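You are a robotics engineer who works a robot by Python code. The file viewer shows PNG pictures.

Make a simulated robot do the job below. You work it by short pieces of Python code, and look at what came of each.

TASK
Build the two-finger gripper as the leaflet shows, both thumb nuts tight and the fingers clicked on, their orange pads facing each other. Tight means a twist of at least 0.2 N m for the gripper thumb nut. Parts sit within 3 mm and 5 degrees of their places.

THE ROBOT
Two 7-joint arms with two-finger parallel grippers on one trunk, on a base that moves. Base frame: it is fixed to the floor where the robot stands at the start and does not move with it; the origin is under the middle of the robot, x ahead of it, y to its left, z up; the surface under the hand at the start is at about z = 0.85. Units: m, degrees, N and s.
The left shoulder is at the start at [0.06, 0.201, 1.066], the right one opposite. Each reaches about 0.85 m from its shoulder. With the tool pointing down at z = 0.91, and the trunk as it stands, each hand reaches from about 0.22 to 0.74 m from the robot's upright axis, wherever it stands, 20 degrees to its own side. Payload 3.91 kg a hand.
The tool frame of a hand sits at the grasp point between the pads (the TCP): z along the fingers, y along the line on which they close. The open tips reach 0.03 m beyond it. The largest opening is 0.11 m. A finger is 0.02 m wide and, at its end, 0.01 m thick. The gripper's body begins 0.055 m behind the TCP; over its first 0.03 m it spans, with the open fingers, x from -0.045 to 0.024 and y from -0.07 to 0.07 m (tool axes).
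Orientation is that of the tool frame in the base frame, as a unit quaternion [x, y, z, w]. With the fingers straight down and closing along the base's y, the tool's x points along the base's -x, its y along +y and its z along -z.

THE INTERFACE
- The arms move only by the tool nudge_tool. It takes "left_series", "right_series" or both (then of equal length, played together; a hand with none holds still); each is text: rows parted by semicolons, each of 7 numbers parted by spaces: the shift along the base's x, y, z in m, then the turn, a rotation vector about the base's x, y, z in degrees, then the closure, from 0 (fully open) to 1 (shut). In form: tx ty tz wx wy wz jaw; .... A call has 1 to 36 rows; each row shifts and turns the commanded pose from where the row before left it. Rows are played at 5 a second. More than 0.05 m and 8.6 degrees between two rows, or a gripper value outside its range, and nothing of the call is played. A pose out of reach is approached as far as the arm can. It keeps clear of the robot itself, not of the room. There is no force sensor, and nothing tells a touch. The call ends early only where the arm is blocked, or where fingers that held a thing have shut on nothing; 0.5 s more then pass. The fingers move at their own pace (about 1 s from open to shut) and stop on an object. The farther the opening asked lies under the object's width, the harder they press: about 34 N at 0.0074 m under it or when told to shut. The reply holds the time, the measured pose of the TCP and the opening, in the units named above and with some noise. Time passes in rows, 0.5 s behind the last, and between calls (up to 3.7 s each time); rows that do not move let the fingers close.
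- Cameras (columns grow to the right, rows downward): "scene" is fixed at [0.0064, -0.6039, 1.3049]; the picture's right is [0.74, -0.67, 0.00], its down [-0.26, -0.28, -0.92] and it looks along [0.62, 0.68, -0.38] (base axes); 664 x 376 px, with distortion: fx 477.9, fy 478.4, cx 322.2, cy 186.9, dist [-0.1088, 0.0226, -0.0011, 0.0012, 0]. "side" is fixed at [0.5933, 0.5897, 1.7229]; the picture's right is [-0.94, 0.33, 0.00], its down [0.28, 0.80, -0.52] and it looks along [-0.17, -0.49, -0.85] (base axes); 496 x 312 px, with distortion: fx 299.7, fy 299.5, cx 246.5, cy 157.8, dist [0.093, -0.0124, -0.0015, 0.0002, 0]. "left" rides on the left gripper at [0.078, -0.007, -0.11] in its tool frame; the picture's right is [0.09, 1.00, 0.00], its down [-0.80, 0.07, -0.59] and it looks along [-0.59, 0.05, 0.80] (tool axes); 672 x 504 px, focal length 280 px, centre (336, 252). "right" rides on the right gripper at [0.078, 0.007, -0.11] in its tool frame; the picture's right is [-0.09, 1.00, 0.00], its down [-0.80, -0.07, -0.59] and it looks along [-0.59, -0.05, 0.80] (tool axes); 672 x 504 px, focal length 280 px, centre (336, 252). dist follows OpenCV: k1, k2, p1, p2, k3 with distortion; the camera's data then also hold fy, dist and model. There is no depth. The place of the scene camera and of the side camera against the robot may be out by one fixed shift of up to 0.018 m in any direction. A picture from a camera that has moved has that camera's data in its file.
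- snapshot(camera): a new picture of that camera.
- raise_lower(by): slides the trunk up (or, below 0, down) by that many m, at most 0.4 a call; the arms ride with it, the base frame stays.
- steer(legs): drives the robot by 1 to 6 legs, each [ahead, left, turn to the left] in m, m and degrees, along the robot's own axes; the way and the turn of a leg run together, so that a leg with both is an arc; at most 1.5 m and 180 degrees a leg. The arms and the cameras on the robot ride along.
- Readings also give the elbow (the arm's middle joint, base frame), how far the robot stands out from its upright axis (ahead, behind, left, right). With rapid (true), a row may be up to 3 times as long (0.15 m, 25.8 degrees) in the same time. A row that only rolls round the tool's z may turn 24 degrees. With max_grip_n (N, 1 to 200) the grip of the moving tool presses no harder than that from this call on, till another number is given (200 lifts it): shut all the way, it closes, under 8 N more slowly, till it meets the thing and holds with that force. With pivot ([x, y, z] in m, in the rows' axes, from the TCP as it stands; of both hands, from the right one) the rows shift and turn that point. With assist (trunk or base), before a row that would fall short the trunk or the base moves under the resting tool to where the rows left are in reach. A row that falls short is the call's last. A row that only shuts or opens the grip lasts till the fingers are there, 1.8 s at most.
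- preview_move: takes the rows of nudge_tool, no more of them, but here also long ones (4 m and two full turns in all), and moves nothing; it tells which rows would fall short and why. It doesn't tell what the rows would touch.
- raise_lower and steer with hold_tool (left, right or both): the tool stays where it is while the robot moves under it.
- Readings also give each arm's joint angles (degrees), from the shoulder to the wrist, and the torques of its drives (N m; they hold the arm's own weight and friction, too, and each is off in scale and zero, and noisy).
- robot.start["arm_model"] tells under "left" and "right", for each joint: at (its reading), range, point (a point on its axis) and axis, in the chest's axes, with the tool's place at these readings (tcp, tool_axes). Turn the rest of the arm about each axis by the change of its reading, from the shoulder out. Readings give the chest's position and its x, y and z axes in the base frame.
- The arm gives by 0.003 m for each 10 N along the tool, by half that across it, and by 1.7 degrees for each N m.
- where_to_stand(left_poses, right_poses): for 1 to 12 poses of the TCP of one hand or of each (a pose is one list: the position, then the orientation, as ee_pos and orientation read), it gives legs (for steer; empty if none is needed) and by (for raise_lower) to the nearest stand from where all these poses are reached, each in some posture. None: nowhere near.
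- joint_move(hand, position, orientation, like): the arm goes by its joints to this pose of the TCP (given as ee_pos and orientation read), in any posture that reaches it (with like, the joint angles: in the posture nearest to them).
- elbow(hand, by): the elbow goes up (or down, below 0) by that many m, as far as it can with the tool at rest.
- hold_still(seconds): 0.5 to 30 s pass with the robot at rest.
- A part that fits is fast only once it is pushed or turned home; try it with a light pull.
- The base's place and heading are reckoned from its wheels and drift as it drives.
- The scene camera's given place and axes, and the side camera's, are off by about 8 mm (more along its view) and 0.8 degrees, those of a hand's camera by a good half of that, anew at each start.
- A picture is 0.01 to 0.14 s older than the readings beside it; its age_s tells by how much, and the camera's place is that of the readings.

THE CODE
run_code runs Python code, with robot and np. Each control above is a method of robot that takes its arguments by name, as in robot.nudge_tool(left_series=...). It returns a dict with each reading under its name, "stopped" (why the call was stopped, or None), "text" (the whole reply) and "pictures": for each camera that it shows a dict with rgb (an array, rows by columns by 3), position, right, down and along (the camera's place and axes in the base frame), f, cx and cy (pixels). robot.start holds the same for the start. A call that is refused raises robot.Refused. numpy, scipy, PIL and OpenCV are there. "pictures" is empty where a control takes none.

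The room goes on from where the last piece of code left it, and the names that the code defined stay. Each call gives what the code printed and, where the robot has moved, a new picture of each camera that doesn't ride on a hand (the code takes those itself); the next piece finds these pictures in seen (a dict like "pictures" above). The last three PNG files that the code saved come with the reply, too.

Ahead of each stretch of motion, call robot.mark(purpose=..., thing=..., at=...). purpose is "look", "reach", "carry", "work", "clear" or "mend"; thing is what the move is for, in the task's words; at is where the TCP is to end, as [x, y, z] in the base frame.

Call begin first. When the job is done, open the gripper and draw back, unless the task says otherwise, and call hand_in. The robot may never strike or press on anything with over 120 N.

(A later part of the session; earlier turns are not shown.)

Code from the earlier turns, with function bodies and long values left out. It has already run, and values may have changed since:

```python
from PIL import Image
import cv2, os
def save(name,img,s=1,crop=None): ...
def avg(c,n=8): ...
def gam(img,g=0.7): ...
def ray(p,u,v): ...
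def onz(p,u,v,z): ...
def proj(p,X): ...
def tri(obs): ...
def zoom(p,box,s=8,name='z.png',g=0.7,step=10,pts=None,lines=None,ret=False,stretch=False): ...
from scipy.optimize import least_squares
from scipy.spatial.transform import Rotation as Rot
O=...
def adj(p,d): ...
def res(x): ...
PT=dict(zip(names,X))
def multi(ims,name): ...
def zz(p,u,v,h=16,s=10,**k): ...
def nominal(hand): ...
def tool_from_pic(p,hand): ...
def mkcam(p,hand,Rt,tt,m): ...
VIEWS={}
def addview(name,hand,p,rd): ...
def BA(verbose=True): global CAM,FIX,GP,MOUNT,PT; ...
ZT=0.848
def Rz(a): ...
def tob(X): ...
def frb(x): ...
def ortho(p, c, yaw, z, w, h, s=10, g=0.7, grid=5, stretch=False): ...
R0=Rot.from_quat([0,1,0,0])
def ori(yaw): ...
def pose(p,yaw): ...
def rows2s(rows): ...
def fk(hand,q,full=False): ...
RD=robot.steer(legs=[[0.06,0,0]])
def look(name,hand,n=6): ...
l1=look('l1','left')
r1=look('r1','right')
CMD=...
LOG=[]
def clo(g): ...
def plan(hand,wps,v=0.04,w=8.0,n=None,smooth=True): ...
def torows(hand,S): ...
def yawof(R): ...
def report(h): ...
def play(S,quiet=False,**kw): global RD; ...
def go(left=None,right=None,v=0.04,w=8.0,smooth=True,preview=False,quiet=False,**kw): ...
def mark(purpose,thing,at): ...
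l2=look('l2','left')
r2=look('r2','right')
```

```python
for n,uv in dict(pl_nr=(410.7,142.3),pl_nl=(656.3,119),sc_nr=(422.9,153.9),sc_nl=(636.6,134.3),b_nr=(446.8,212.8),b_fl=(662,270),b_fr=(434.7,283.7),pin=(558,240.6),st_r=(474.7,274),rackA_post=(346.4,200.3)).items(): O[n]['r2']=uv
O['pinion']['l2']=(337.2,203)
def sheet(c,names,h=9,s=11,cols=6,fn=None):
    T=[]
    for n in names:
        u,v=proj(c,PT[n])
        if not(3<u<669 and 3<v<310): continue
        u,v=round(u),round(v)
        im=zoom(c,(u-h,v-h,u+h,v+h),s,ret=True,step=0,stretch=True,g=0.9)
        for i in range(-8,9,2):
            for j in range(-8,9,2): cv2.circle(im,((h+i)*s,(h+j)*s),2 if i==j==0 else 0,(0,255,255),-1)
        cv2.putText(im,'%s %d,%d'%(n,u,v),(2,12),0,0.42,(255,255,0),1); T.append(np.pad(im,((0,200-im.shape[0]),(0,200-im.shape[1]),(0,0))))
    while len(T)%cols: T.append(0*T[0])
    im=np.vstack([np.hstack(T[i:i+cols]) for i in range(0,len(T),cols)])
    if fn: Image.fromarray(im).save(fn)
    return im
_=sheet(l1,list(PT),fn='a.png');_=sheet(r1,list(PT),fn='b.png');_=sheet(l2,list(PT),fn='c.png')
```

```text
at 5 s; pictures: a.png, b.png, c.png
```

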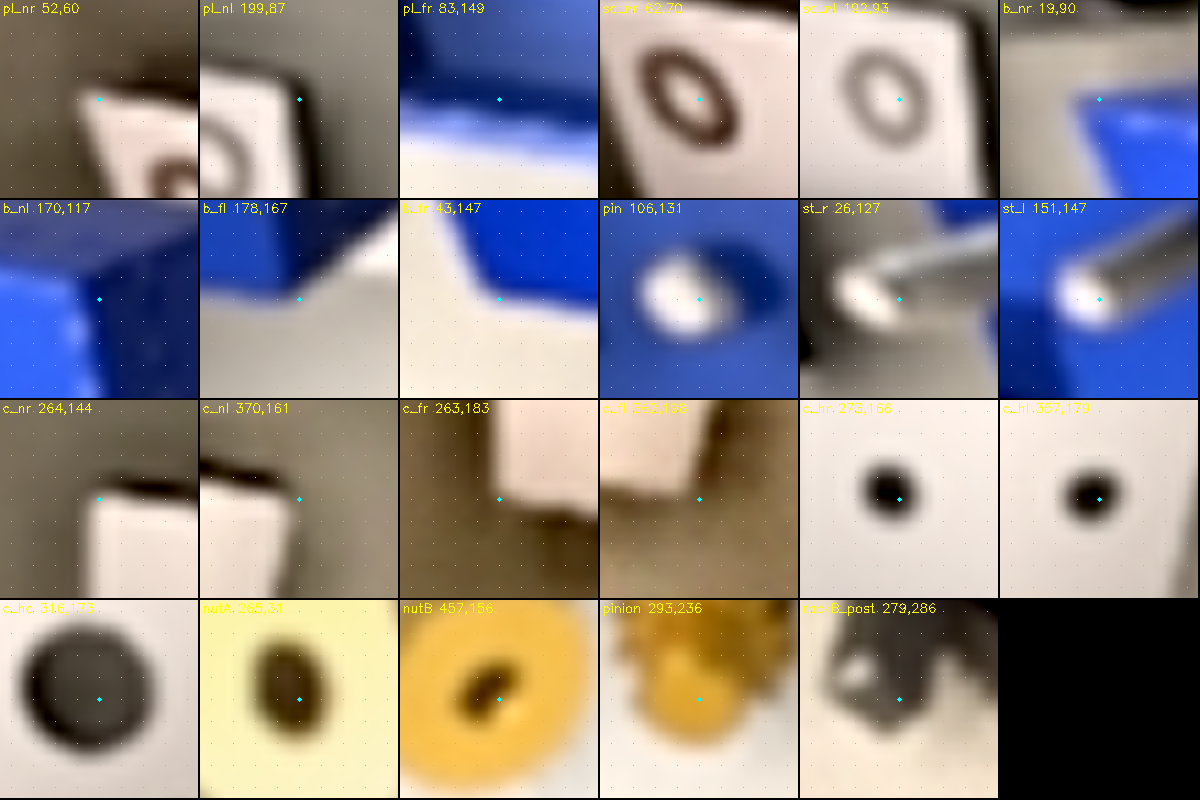

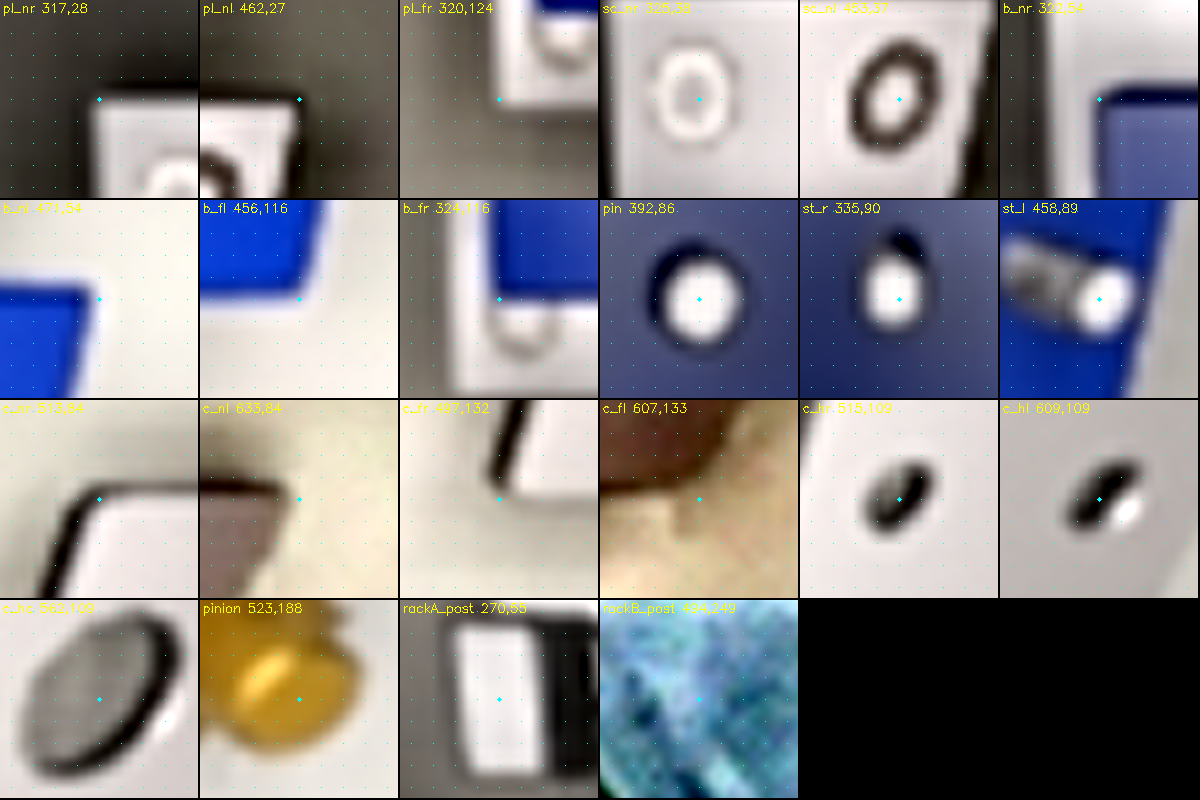

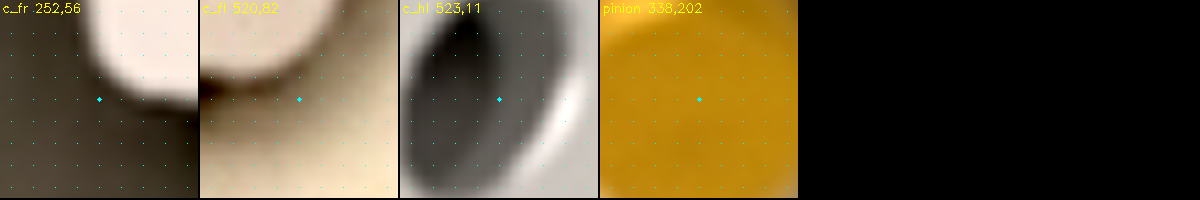

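```python
for n,uv in dict(pl_nr=(49.8,59.1),pl_nl=(197.7,85.7),sc_nr=(61,69.9),sc_nl=(190.8,92.8),b_nl=(168.2,115.4),b_fl=(177.2,167.4),b_fr=(41.8,146.7),pin=(104.8,130.5),st_r=(23.6,126.6),st_l=(149.8,146.5),c_nr=(263.1,143.3),c_nl=(369.2,160.4),c_fr=(262.7,183),c_fl=(361.2,197.7),c_hr=(272.2,165.4),c_hl=(356.3,178.7),c_hc=(315,172.1),nutA=(264.2,30.2),nutB=(456.3,155.8),pinion=(292.5,236.6),rackB_post=(276.8,285.3)).items(): O[n]['l1']=uv
for n,uv in dict(pl_nr=(316.3,27.9),pl_nl=(461.9,27.4),pl_fr=(319.9,124.7),sc_nr=(324.3,37.6),sc_nl=(452.5,36.8),b_nr=(321.7,53.4),b_nl=(470.5,53),b_fl=(456.3,115.7),b_fr=(323.7,116.2),pin=(392.1,86.1),st_r=(334.4,89.2),st_l=(458.2,89.1),c_nr=(512.6,83.8),c_nl=(632.3,83.5),c_fr=(497.3,131.9),c_hr=(515,108.8),c_hl=(609.4,108.6),c_hc=(562.1,108.6),pinion=(522.4,187.8),rackA_post=(270.1,54.8)).items(): O[n]['r1']=uv
O['c_fr']['l2']=(251.6,55.8);O['c_fl']['l2']=(519.5,80.8);O['c_hl']['l2']=(521.5,10.6)
BA()
```

```text
left [-3.1989  0.8527  9.7081] [-0.1281  0.0635  0.2437] sd [0.28 0.18 1.03] [0.06 0.11 0.07]
right [ 5.3027 -5.4397 -6.4892] [ 0.4151 -0.0964 -0.3075] sd [0.32 0.15 1.03] [0.06 0.11 0.07]
scene [ 4.2752 -2.0805  4.5805] [-0.5956  0.1194  0.4448]
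side [10.6081 -0.7403  0.8195] [-0.1571 -0.4083  0.2397]
g [  9.4163  29.9651  24.2027 -63.0894  44.5385  24.4537] cost 49.94333023316374
gres [ 0.3 -0.3  0.1 -0.9  0.7 -0.1 -0.4  1.9 -0.2 -0.4  0.2  0.7  0.2 -0.6
 -0.2  0.1 -1.2 -0.2  0.3 -0.2  0.6  0.3  0.2  0.7 -0.2 -0.6 -0.1 -0.1
 -0.1  0.2  0.   0.1 -0.2 -0.  -0.4  0.1]
right [-0.16 -0.12  0.2 ] [-0.01  0.02  0.01]
left [-0.   -0.28 -0.08] [-0.07  0.02  0.05]
l1 [0.23 0.22 0.05] [ 0.02 -0.    0.04]
r1 [-0.01 -0.15  0.15] [ 0.03  0.   -0.  ]
l2 [ 0.01 -0.09  0.04] [-0.    0.01 -0.  ]
r2 [-0.08  0.48 -0.39] [-0.09 -0.03  0.01]
pl_nr [ 0.4037 -0.0353  0.8537] {}
pl_nl [0.4164 0.1235 0.8537] {}
pl_fr [ 0.5023 -0.0429  0.8537] {}
sc_nr [ 0.413  -0.0273  0.8546] {}
sc_nl [0.4241 0.1142 0.8549] {}
b_nr [ 0.4262 -0.0285  0.9162] {'side': [-0.6, -0.2]}
b_nl [0.4376 0.1137 0.9162] {}
b_fl [0.4921 0.1094 0.9164] {'side': [0.8, 0.2]}
b_fr [ 0.4808 -0.0331  0.9162] {}
pin [0.4592 0.0401 0.9135] {}
st_r [ 0.4546 -0.0185  0.9383] {}
st_l [0.4639 0.0989 0.9387] {}
c_nr [0.4758 0.1945 0.852 ] {}
c_nl [0.487  0.3372 0.8521] {}
c_fr [0.5307 0.1904 0.8521] {}
c_fl [0.5424 0.3333 0.8521] {}
c_hr [0.5042 0.2053 0.8522] {}
c_hl [0.5135 0.3231 0.8522] {}
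c_hc [0.5089 0.2641 0.8521] {}
nutA [0.3584 0.2064 0.8644] {}
nutB [0.4673 0.4474 0.8644] {}
pinion [0.6043 0.2344 0.8724] {'l1': [-0.1, -0.8]}
rackA_post [ 0.4235 -0.0844  0.8872] {}
rackB_post [0.6965 0.2098 0.8872] {}
at 5 s; pictures: none, as the robot has not moved
```

```python
from scipy.ndimage import map_coordinates, gaussian_filter1d
def hitbox(o,X,lo,hi,eps=0.0):
    d=X-o
    with np.errstate(divide='ignore',invalid='ignore'):
        t1=(np.array(lo)+eps-o)/d; t2=(np.array(hi)-eps-o)/d
    tn=np.nanmax(np.minimum(t1,t2),-1); tf=np.nanmin(np.maximum(t1,t2),-1)
    return (tn<tf)&(tn<1)&(tf>0)
def seg(a,b,step=2.5,m=1.5):
    a=np.array(a,float);b=np.array(b,float);return a,b,step,m
def sample(segs,ns=None):
    Pn=[];Tn=[];N=[]
    for i,(a,b,step,m) in enumerate(segs):
        Lg=np.linalg.norm(b-a); n=ns[i] if ns else max(2,int((Lg-2*m)/step)+1); N.append(n)
        t=np.linspace(m/Lg,1-m/Lg,n)[:,None]; Pn.append(a+t*(b-a)); Tn.append(np.tile((b-a)/Lg,(n,1)))
    return np.vstack(Pn),np.vstack(Tn),N
def findedge(c,X,T,rng=3.0,thr=2.0):
    uv=proj(c,X); t=proj(c,X+T*1e-4)-uv; t/=np.linalg.norm(t,axis=1)[:,None]; n=np.c_[-t[:,1],t[:,0]]
    s=np.arange(-rng-1.5,rng+1.51,0.125); prof=0
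    for k in(-1,0,1):
        q=uv[:,None]+s[None,:,None]*n[:,None]+k*t[:,None]
        prof=prof+cv2.remap(c['f32'].astype(np.float32),q[...,0].astype(np.float32),q[...,1].astype(np.float32),cv2.INTER_CUBIC)/3
    g=np.linalg.norm(gaussian_filter1d(prof,4,axis=1,order=1),axis=2)*8
    g[:,np.abs(s)>rng]=0; i=g.argmax(1); ok=(np.abs(s[i])<rng-0.2)&(g.max(1)>thr)
    H,W=c['f32'].shape[:2]; ok&=(uv[:,0]>4)&(uv[:,0]<W-5)&(uv[:,1]>4)&(uv[:,1]<H-5)
    return uv+s[i][:,None]*n,n,ok
def gripvis(c,X,gap,extra=()):
    if 'Rt' not in c: return np.ones(len(X),bool)
    o=(c['position']-c['tt'])@c['Rt']; Y=(X-c['tt'])@c['Rt']; h=gap/2
    B=[((-.05,-.075,-.1),(.0255,.075,-.053)),((-.012,h-.002,-.06),(.012,h+.012,.032)),((-.012,-h-.012,-.06),(.012,-h+.002,.032)),((-.012,h,-.06),(.012,h+.018,.007)),((-.012,-h-.018,-.06),(.012,-h,.007))]+list(extra)
    v=np.ones(len(X),bool)
    for lo,hi in B: v&=~hitbox(o,Y,lo,hi)
    return v
BD=dict(bx=27.3,by=71.4,c1=9.6,c2=24.5,cy=42.2,py=16,d=10.5,h=30,px=49.4,pyy=79.7,pz=62.5)
def bodysegs(D,mode='empty'):
    bx,by,c1,c2,cy,py,d,h,px,pyy,pz=[D[k] for k in BD]; S=[];kind=[]
    def poly(pts,z,k):
        for i in range(len(pts)): S.append(seg((*pts[i],z),(*pts[(i+1)%len(pts)],z),m=2)); kind.append(k)
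    poly([(bx,by),(-bx,by),(-bx,-by),(bx,-by)],0,'top')
    pk=[(c2,cy),(c1,cy),(c1,py),(-c1,py),(-c1,cy),(-c2,cy),(-c2,-cy),(-c1,-cy),(-c1,-py),(c1,-py),(c1,-cy),(c2,-cy)]
    poly(pk,0,'pk');poly(pk,-d,'fl')
    poly([(px,pyy),(-px,pyy),(-px,-pyy),(px,-pyy)],-pz,'pl')
    return S,kind
def bodyvis(o,Pl,kinds,D,boxes=()):
    bx,by,c1,c2,cy,py,d,h,px,pyy,pz=[D[k] for k in BD]
    B=[((-bx,-by,-h),(bx,by,-d)),((-bx,cy,-h),(bx,by,0)),((-bx,-by,-h),(bx,-cy,0)),((c2,-by,-h),(bx,by,0)),((-bx,-by,-h),(-c2,by,0)),((-c1,py,-h),(c1,by,0)),((-c1,-by,-h),(c1,-py,0))]
    v=np.ones(len(Pl),bool)
    for lo,hi in B: v&=~hitbox(o,Pl,lo,hi,0.05)
    v&=~((kinds=='pl')&hitbox(o,Pl,(-bx-4,-by-4,-h),(bx+4,by+4,0)))
    for lo,hi in [((-4.5,54.5,0),(4.5,63.5,24)),((-4.5,-63.5,0),(4.5,-54.5,24)),((-5,-5,-d),(5,5,-1))]+list(boxes): v&=~hitbox(o,Pl,lo,hi)
    for k,ax,ay in(('top',bx,by),('pl',px,pyy)):   # only silhouette edges
        m=kinds==k
        side=((np.abs(np.abs(Pl[:,0])-ax)<1e-6)&((o[0]-Pl[:,0])*np.sign(Pl[:,0])>-3))|((np.abs(np.abs(Pl[:,1])-ay)<1e-6)&((o[1]-Pl[:,1])*np.sign(Pl[:,1])>-3))
        v&=~(m&side)
    return v
def bodyobs(c,gap,Rb,tb,D=BD,rng=3,boxes=(),extra=(),use=('top','pk','fl','pl')):
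    S,kind=bodysegs(D); Pl,Tl,N=sample(S,NS); kinds=np.repeat(kind,N)
    X=Pl@Rb.T/1000+tb; T=Tl@Rb.T; o=(c['position']-tb)@Rb*1000
    e,n,ok=findedge(c,X,T,rng)
    ok&=bodyvis(o,Pl,kinds,D,boxes)&gripvis(c,X,gap,extra)&np.isin(kinds,use)
    # drop pocket edges whose wall shows as a thin sliver
    Q=Pl.copy(); Q[:,2]=np.where(kinds=='pk',-D['d'],0); dq=np.abs(((proj(c,Q@Rb.T/1000+tb)-proj(c,X))*n).sum(1))
    ok&=~(np.isin(kinds,('pk','fl'))&(dq<3.5))
    return e,n,ok
NS=sample(bodysegs(BD)[0])[2]
def drawobs(c,e,ok,box,s,fn,uv=None):
    im=zoom(c,box,s,ret=True,step=0)
    for i in np.where(ok)[0]:
        cv2.circle(im,tuple(np.int32(np.round((e[i]-box[:2])*s))),2,(255,255,0),-1)
        if uv is not None: cv2.circle(im,tuple(np.int32(np.round((uv[i]-box[:2])*s))),1,(255,0,0),-1)
    Image.fromarray(im).save(fn)
BC=np.mean([PT[k] for k in['b_nr','b_nl','b_fl','b_fr']],0); BY=-4.6
vs=['right','left','l1','r1','r2']
x=np.r_[BC*1000,BY,list(BD.values()),np.zeros(6*len(vs))]
for it in range(3):
    D=dict(zip(BD,x[4:15])); OB={}
    for i,v in enumerate(vs):
        d=x[15+6*i:21+6*i]; c=adj(CAM[v],np.r_[d[:3]/1000,np.radians(d[3:])])
        OB[v]=bodyobs(c,VIEWS[v]['rd'][VIEWS[v]['hand']+'_finger_gap'],Rz(x[3]),x[:3]/1000,D,rng=1.8)
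    def res(x):
        D=dict(zip(BD,x[4:15])); Pl=sample(bodysegs(D)[0],NS)[0]; X=Pl@Rz(x[3]).T/1000+x[:3]/1000; r=[(x[4:15]-list(BD.values()))/2]
        for i,v in enumerate(vs):
            d=x[15+6*i:21+6*i]; c=adj(CAM[v],np.r_[d[:3]/1000,np.radians(d[3:])]); e,n,ok=OB[v]
            r+=[((proj(c,X)-e)*n).sum(1)[ok]/0.5,d[:3]/0.25,d[3:]/0.05]
        return np.concatenate(r)
    sol=least_squares(res,x,loss='soft_l1'); x=sol.x
print(x[:4],dict(zip(BD,np.round(x[4:15],2))),np.std(sol.fun)*.5); print(x[15:].reshape(-1,6))
drawobs(CAM['r2'],OB['r2'][0],OB['r2'][2],np.array((400,110,672,290)),5,'a.png')
tips=np.array([onz(CAM['l2'],*uv,0.8485) for uv in[(317.3,181.2),(321.8,172.6),(331,166.8),(341.3,166.6),(350.3,171.3),(356,179.5)]])
f=lambda q:(np.c_[q[0]+q[2]*np.cos(np.radians(q[3]-30*np.arange(6))),q[1]+q[2]*np.sin(np.radians(q[3]-30*np.arange(6)))]-tips[:,:2]*1000).ravel()
s_=least_squares(f,[604,234,14,255]); print(s_.x,s_.fun)
print([onz(CAM['r2'],*uv,0.8585) for uv in [(333.4,110.6),(338.4,175),(357,114.5),(358,144.7)]])
```

```text
[459.572   40.0691 917.1379  -4.5287] {'bx': np.float64(27.29), 'by': np.float64(71.35), 'c1': np.float64(9.66), 'c2': np.float64(25.05), 'cy': np.float64(42.05), 'py': np.float64(15.93), 'd': np.float64(11.77), 'h': np.float64(30.0), 'px': np.float64(48.95), 'pyy': np.float64(78.85), 'pz': np.float64(61.7)} 0.30960778839385805
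[[ 0.0984 -0.0117 -0.1054  0.0052 -0.0161 -0.0027]
 [-0.0435 -0.0081  0.0659 -0.016   0.0017 -0.0109]
 [ 0.0414  0.0671  0.3685 -0.0501 -0.0135  0.013 ]
 [-0.1795  0.0746 -0.6845  0.0052 -0.066  -0.0005]
 [ 0.0577 -0.1317  0.0632 -0.0212 -0.0885 -0.0067]]
[603.1428 234.3201  13.371  257.2488] [ 0.0812  0.0946 -0.1071  0.0835  0.0608 -0.2015 -0.1105 -0.0098 -0.0593
  0.1578  0.1348 -0.1247]
[array([ 0.3739, -0.0846,  0.8585]), array([ 0.4164, -0.0887,  0.8585]), array([ 0.3788, -0.07  ,  0.8585]), array([ 0.3976, -0.0718,  0.8585])]
at 5 s; pictures: a.png
```

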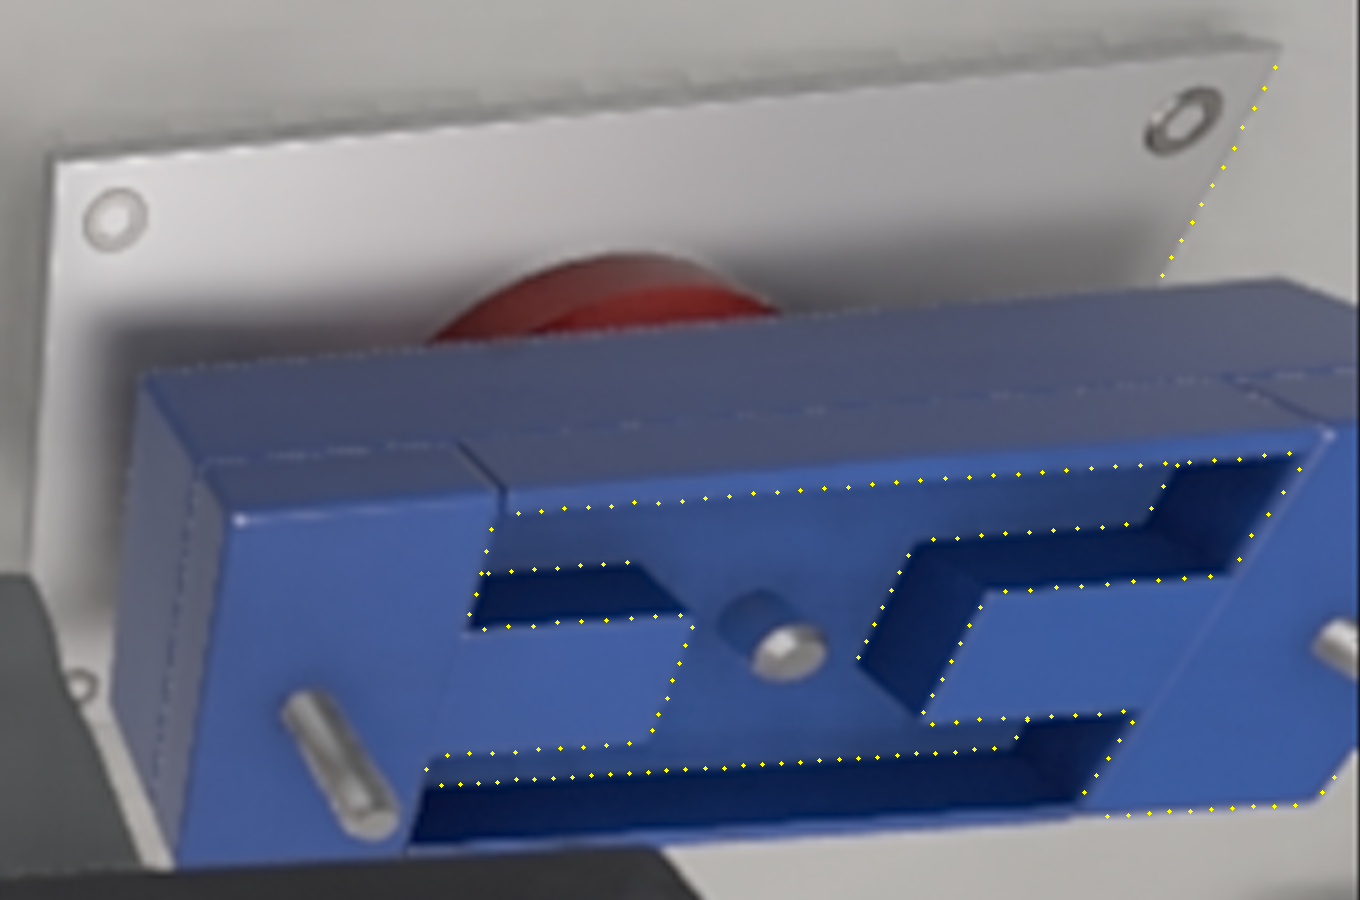

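```python
BD=dict(zip(BD,[float(a) for a in x[4:15]])); BC=np.array([0.4595,0.04007,0.9170]); BY=-4.53; ZT=0.849
def rel(hand,cam,target): return CMD[hand]['p']+np.array(target)-cam['tt']
mark('reach','pinion (left hand) and first rack (right hand)',(0.6037,0.2343,0.893))
go(left=[(rel('left',CAM['l2'],(0.6037,0.2343,0.893)),-5,0.028)],right=[(rel('right',CAM['r2'],(0.4233,-0.0844,0.898)),-5.5,0.024)],v=0.015)
l3=look('l3','left'); r3=look('r3','right')
multi([zoom(l3,(280,160,390,260),7,ret=True),zoom(r3,(305,120,395,270),6,ret=True)],'a.png')
```

```text
left cmd [0.6058 0.2362 0.8926] yaw -5.0 err mm [-1.2 -0.8  1.8] deg [0.01 0.34 0.07] gap 0.0268 
   q [1.5, 45.4, -1.2, 82.9, -24.0, 53.6, 7.5] tau [-5.61, -15.25, 2.38, -5.0, 0.05, 0.01, 0.04] chest z 1.0662
right cmd [ 0.4232 -0.084   0.8962] yaw -5.5 err mm [-1.8 -0.9  2.3] deg [0.01 0.11 0.23] gap 0.0239 
   q [-24.7, 34.5, -3.2, 120.2, -28.9, 36.4, 52.3] tau [-3.51, -9.67, 1.43, -2.95, 0.2, 0.27, -0.04] chest z 1.0662
l3 pic [0.6043 0.2348 0.8929] read [0.6046 0.2354 0.8944] dR [-0.0487  0.0153 -0.0148]
r3 pic [ 0.4218 -0.086   0.8984] read [ 0.4214 -0.0849  0.8985] dR [ 0.1088 -0.1336 -0.1382]
at 6 s; pictures: scene, side, a.png
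```

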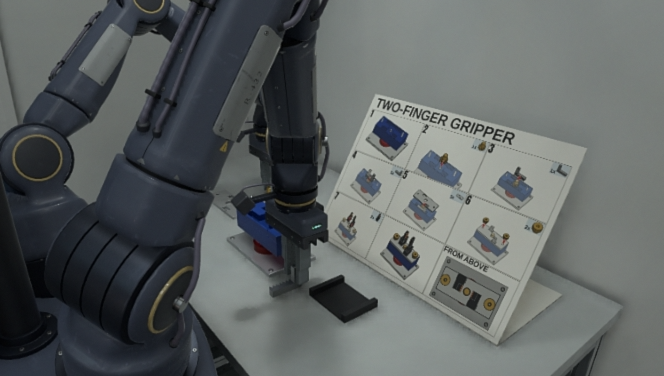

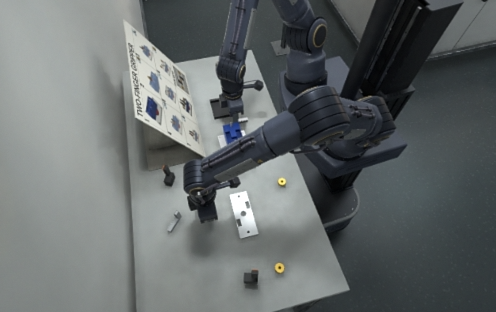

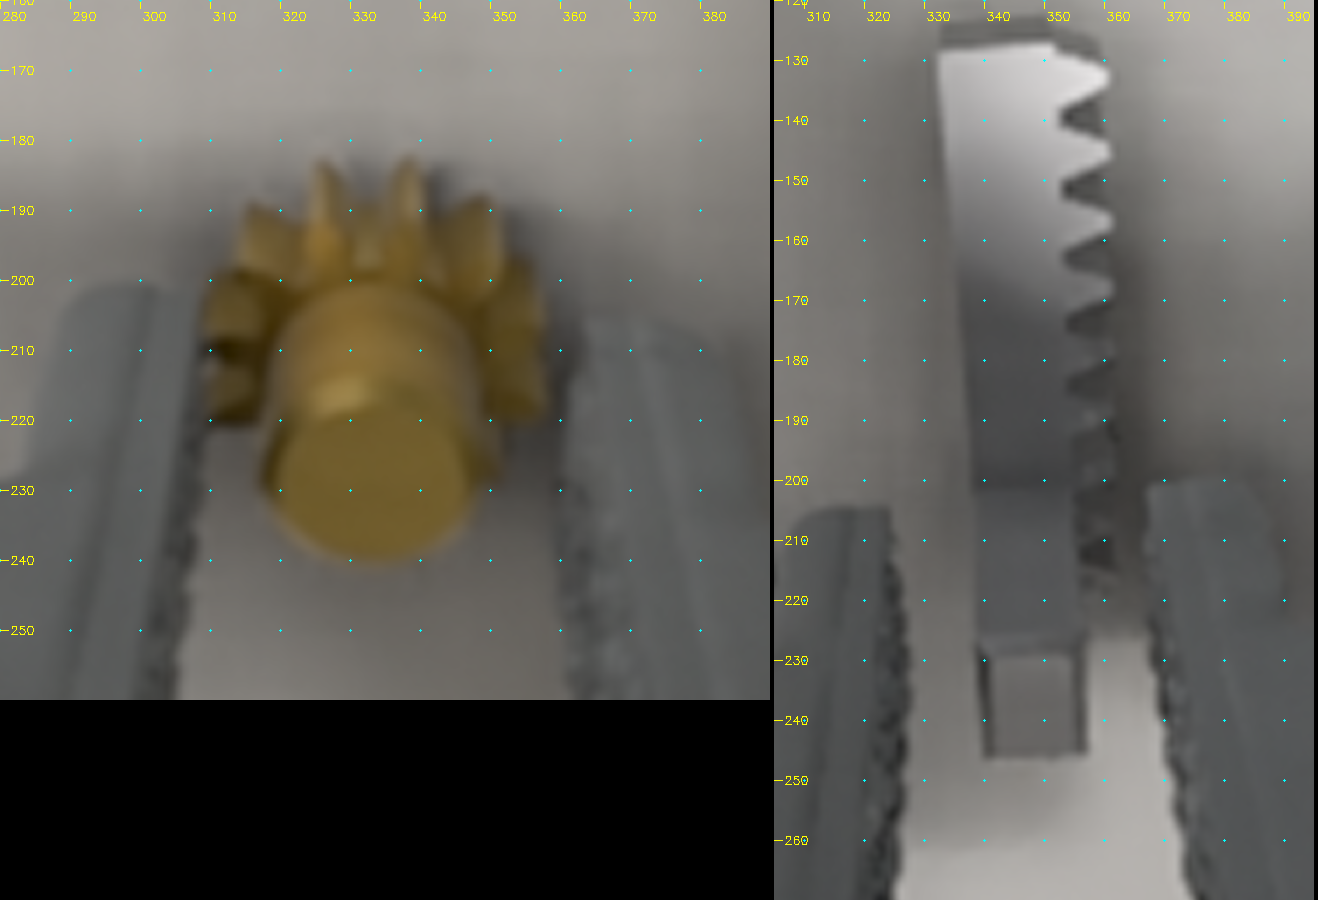

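```python
def intool(c,X): return (np.asarray(X)-c['tt'])@c['Rt']*1000
def fitbody(c,gap,boxes=(),extra=(),use=('top','pk','fl'),fn=None,sp=0.7,sr=0.12,quiet=False,rngs=(4,2.5,1.8)):
    """correct the tool pose of a hand view so that the body model fits"""
    Rb=Rz(BY); Pl=sample(bodysegs(BD)[0],NS)[0]; X=Pl@Rb.T/1000+BC; d=np.zeros(6)
    def mk(d):
        q=dict(c); R=Rot.from_rotvec(np.radians(d[3:])).as_matrix(); q['tt']=c['tt']+d[:3]/1000; q['Rt']=R@c['Rt']
        q['position']=q['tt']+R@(c['position']-c['tt'])
        for k in('right','down','along'): q[k]=R@c[k]
        return q
    for rng in rngs:
        e,n,ok=bodyobs(mk(d),gap,Rb,BC,BD,rng,boxes,extra,use)
        s=least_squares(lambda d:np.r_[((proj(mk(d),X)-e)*n).sum(1)[ok]/0.6,d[:3]/sp,d[3:]/sr],d,loss='soft_l1',f_scale=0.7); d=s.x
    if not quiet: print('fitbody n',ok.sum(),'d',np.round(d,2),'med px %.2f'%(np.median(np.abs(s.fun[:-6]))*.6),'tcp in body',np.round(tob(mk(d)['tt']),2))
    if fn:
        uv=proj(mk(d),X); lo=np.maximum(uv[ok].min(0)-15,0).astype(int); hi=np.minimum(uv[ok].max(0)+15,(672,504)).astype(int)
        drawobs(c,e,ok,np.r_[lo,hi],int(min(1400/(hi-lo)[0],1000/(hi-lo)[1])),fn,uv)
    return mk(d)
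r3f=fitbody(r3,0.024)
print('pinion top',onz(l3,333,229.5,0.874),intool(l3,onz(l3,333,229.5,0.874)))
print('post top',onz(r3f,348,237.4,0.888),intool(r3f,onz(r3f,348,237.4,0.888)))
print('tail',[intool(r3f,onz(r3f,*uv,0.860)) for uv in[(332.2,128.6),(351.5,127.2),(360.7,132.7),(361.7,168)]])
def grip(hands,gap=0.0,n=1,**kw):
    return play({h:[[CMD[h]['p'],CMD[h]['R'],clo(gap)]]*n for h in hands},**kw)
grip(['left','right'],0.0)
l4=look('l4','left'); r4=look('r4','right')
r4f=fitbody(r4,0.008)
multi([zoom(l4,(290,170,380,250),9,ret=True,step=5),zoom(r4,(315,120,385,255),7,ret=True,step=5)],'a.png')
```

```text
fitbody n 43 d [ 0.72  0.58 -0.19 -0.03 -0.02 -0.04] med px 0.17 tcp in body [ -27.22 -127.48  -18.74]
pinion top [0.6039 0.2341 0.874 ] [ 0.3353 -1.007  19.6599]
post top [ 0.4236 -0.0849  0.888 ] [-1.2789  0.0703 10.2597]
tail [array([48.2706, -4.5699, 38.2864]), array([48.1454,  5.4393, 38.2914]), array([45.0716, 10.099 , 38.2919]), array([26.2259, 10.1053, 38.2809])]
left cmd [0.6058 0.2362 0.8926] yaw -5.0 err mm [-1.7 -0.5  2. ] deg [0.01 0.34 0.07] gap 0.0149 
   q [1.6, 45.4, -1.2, 82.9, -24.0, 53.7, 7.4] tau [-5.54, -15.11, 2.47, -5.1, 0.07, 0.02, 0.04] chest z 1.0662
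right cmd [ 0.4232 -0.084   0.8962] yaw -5.5 err mm [-1.6 -0.6  2.7] deg [-0.11  0.12  0.11] gap 0.0094 
   q [-24.7, 34.6, -3.2, 120.1, -28.8, 36.6, 52.3] tau [-3.38, -8.72, 1.45, -3.77, 0.22, 0.06, -0.03] chest z 1.0662
l4 pic [0.6038 0.2351 0.893 ] read [0.6041 0.2357 0.8946] dR [-0.0756  0.0726 -0.0198]
r4 pic [ 0.422  -0.0856  0.8988] read [ 0.4216 -0.0846  0.8989] dR [ 0.1585 -0.0709 -0.0303]
fitbody n 45 d [ 0.88  1.   -0.35 -0.06 -0.   -0.03] med px 0.17 tcp in body [ -26.89 -126.69  -18.49]
at 7 s; pictures: scene, side, a.png
```

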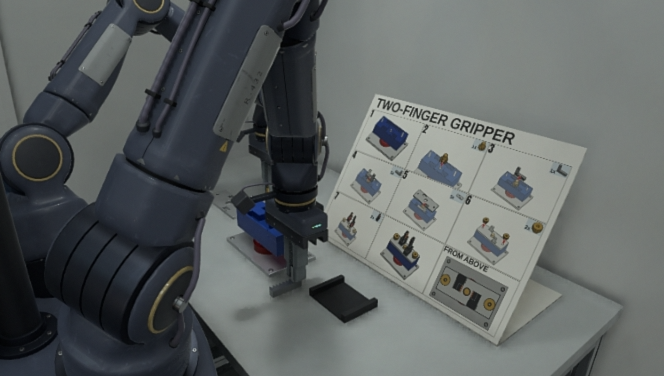

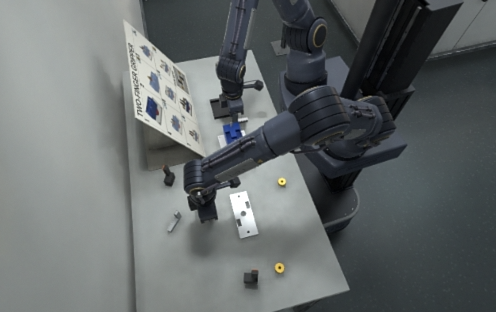

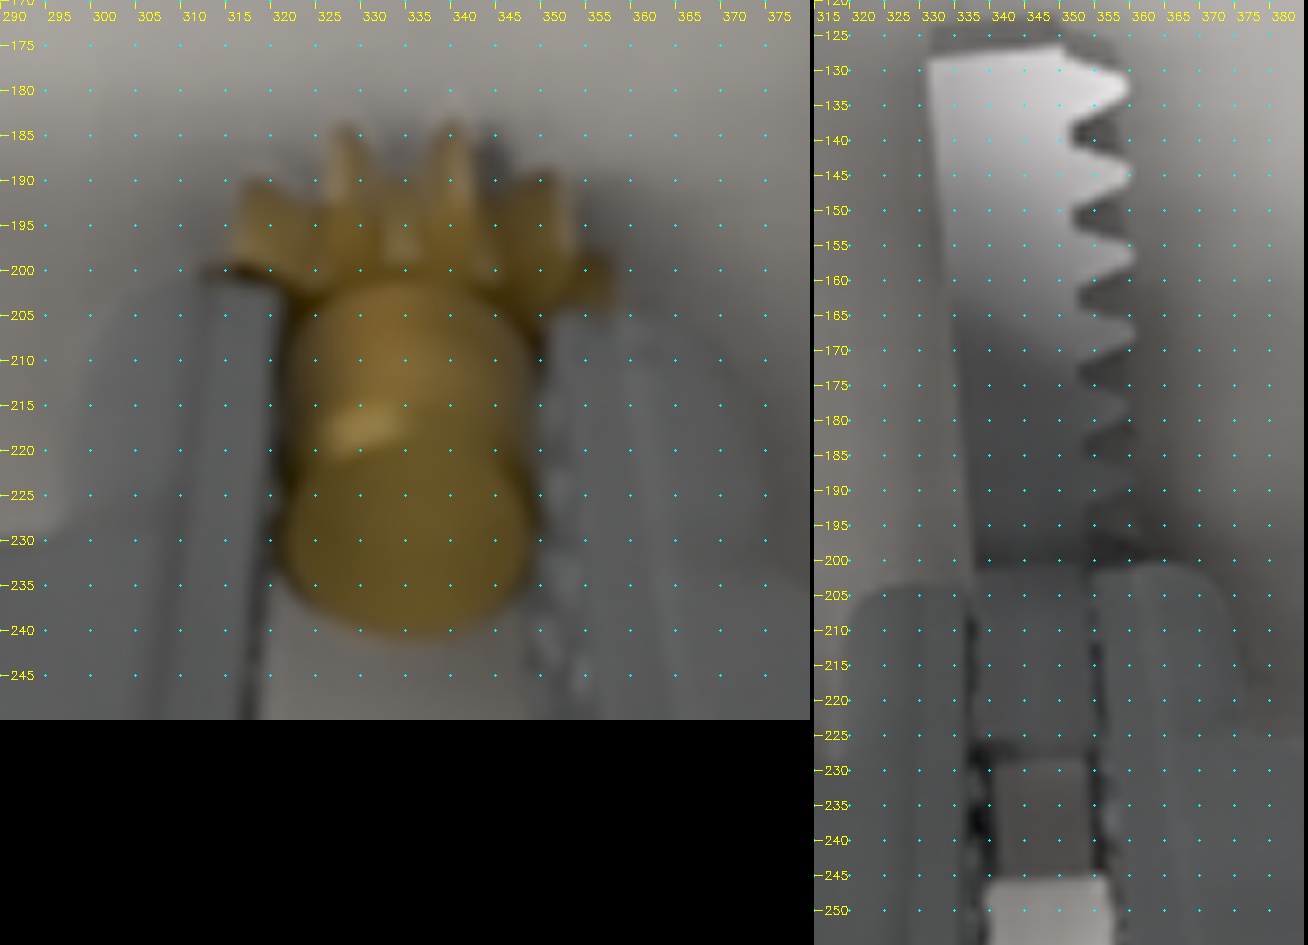

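```python
mark('carry','pinion onto the centre pin (the right hand waits with the rack)',(0.4595,0.040,0.950))
offL=np.array([0.0015,0.001,-0.001])
go(left=[((0.600,0.232,0.95),-5,None),((0.56,0.17,1.005),-2,None),((0.475,0.06,1.005),3.2,None),(np.array((0.4595,0.040,0.99))+offL,3.5,None),(np.array((0.4595,0.040,0.966))+offL,3.5,None)],
   right=[((0.4232,-0.090,0.935),-5.5,None),((0.44,-0.135,0.975),3,None),((0.45,-0.145,0.985),12,None)])
l5=look('l5','left'); r5=look('r5','right')
zoom(l5,(0,0,672,330),2,'a.png',step=0)
zoom(r5,(0,0,672,330),2,'b.png',step=0)
l5f=fitbody(l5,0.015,extra=[((-.016,-.016,.015),(.016,.016,.047))],fn='c.png')
```

```text
left cmd [0.461 0.041 0.965] yaw 3.5 err mm [-0.4  0.1  1.1] deg [-0.13  0.45  0.05] gap 0.0149 
   q [-27.8, 33.4, 1.2, 106.1, -22.6, 52.9, 48.0] tau [-3.98, -11.06, 2.29, -5.3, 0.08, 0.0, 0.03] chest z 1.0673
right cmd [ 0.45  -0.145  0.985] yaw 12.0 err mm [-1.3 -1.4  0.6] deg [0.   0.   0.06] gap 0.0094 
   q [-14.7, 20.4, 1.8, 113.8, -24.7, 54.3, 20.3] tau [-3.24, -7.66, 1.78, -4.79, 0.05, 0.12, 0.0] chest z 1.0673
l5 pic [0.4603 0.041  0.9662] read [0.4606 0.0411 0.9661] dR [-0.0168 -0.1436 -0.0747]
r5 pic [ 0.4488 -0.1461  0.9863] read [ 0.4487 -0.1464  0.9856] dR [ 0.1109 -0.0069  0.0341]
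fitbody n 140 d [ 0.52 -0.54 -0.25 -0.04 -0.05  0.01] med px 0.12 tcp in body [ 1.45  0.57 48.88]
at 10 s; pictures: scene, side, a.png, b.png, c.png
```

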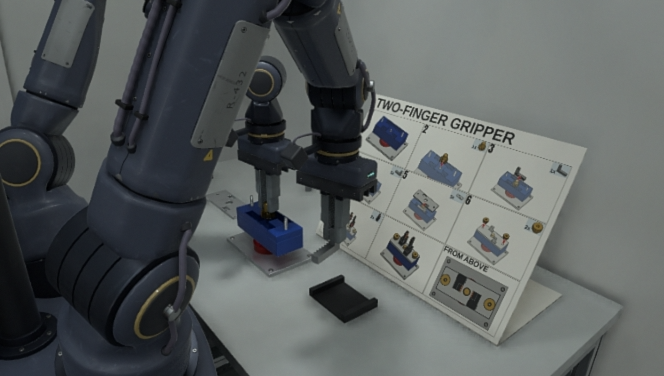

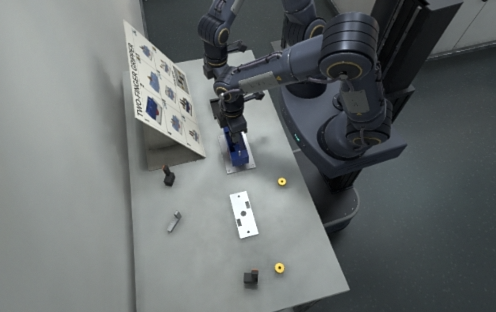

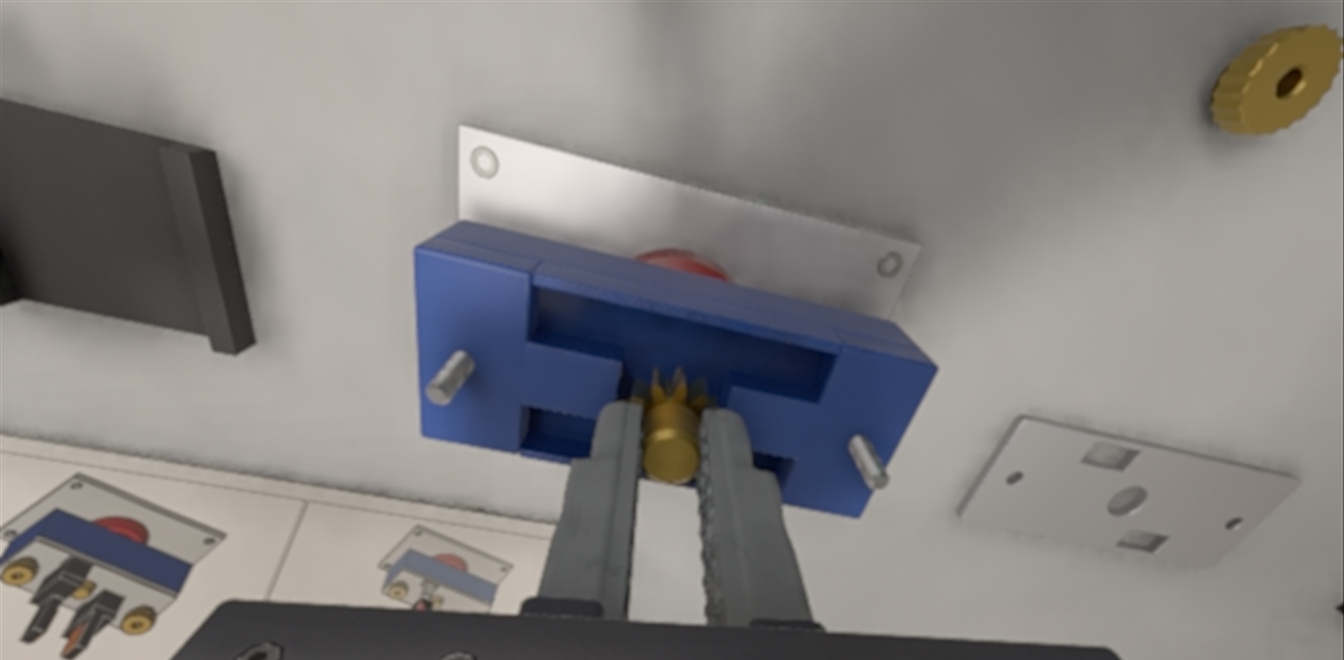

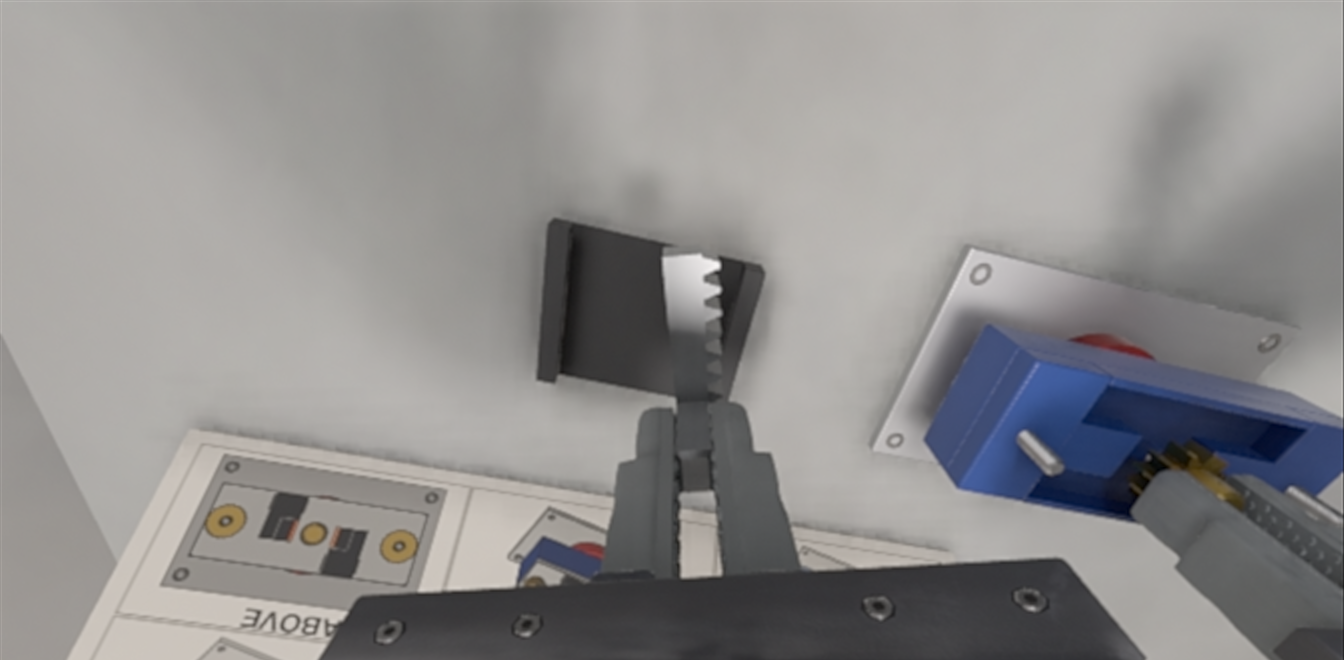

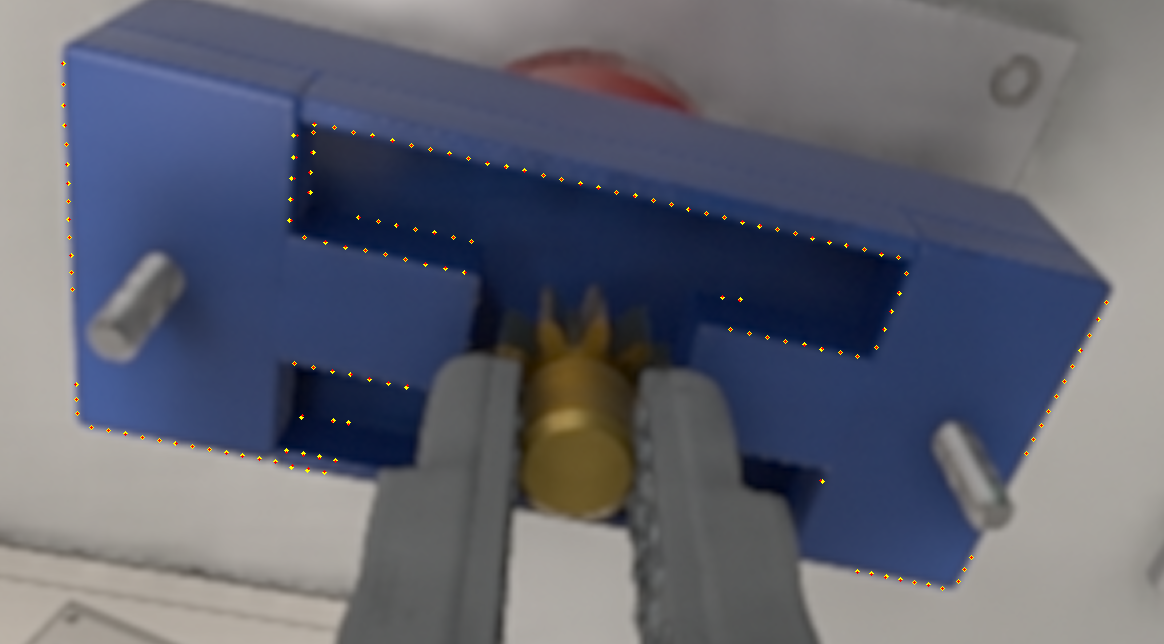

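```python
r5f=fitbody(r5,0.0094,boxes=[((-16,-20,3),(16,20,45)),((-14,-28,40),(14,28,120))])
def fixedcam(c,n=12):
    return adj(avg(c,n),FIX[c])
s5=fixedcam('scene')
def circ(c,r,z,n=48): 
    a=np.linspace(0,2*np.pi,n+1); return np.c_[c[0]+r*np.cos(a),c[1]+r*np.sin(a),np.full(n+1,z)]
def pinlines(c,z0,ph,hg=11,ht=25):
    Ls=[circ(c,7.5,z0+ht-1),circ(c,6.5,z0+ht),circ(c,7.5,z0+hg)]
    for k in range(12):
        a=np.radians(ph+30*k); q=np.array(c[:2])+13.6*np.array([np.cos(a),np.sin(a)]); Ls.append(np.array([[*q,z0],[*q,z0+hg]]))
    return [frb(l) for l in Ls]
zt=l5f['tt'][2]-0.0198
ct=tob(onz(l5f,335.3,230.3,zt)); print(ct)
tips=np.array([tob(onz(l5f,*uv,zt-0.025)) for uv in[(317.8,189.8),(328.3,183.4),(340.3,183.0),(351,188.6)]])
f=lambda q:(np.c_[q[0]+13.6*np.cos(np.radians(q[2]-30*np.arange(4))),q[1]+13.6*np.sin(np.radians(q[2]-30*np.arange(4)))]-tips[:,:2]).ravel()
s_=least_squares(f,[0,0,240]); print(s_.x,s_.fun)
Ls=pinlines(ct,ct[2]-25,0)
Image.fromarray(np.vstack([np.hstack([zoom(l5f,(305,178,365,245),7,ret=True,step=0,lines=l,g=.55),zoom(r5f,(560,205,620,272),7,ret=True,step=0,lines=l,g=.55),zoom(s5,(252,192,282,225.5),14,ret=True,step=0,lines=l,g=.55)]) for l in(Ls,None)])).save('a.png')
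zoom(r5,(75,222,230,315),9,'b.png')
```

```text
fitbody n 107 d [ 0.2   0.07 -0.06 -0.03 -0.    0.05] med px 0.18 tcp in body [   4.2  -186.48   68.91]
[ 1.4423  0.7006 29.0789]
[ -0.0639   0.2083 239.8933] [ 0.102  -0.3747  0.0591 -0.2874 -0.076   0.1853 -0.0852  0.4768]
at 10 s; pictures: a.png, b.png
```

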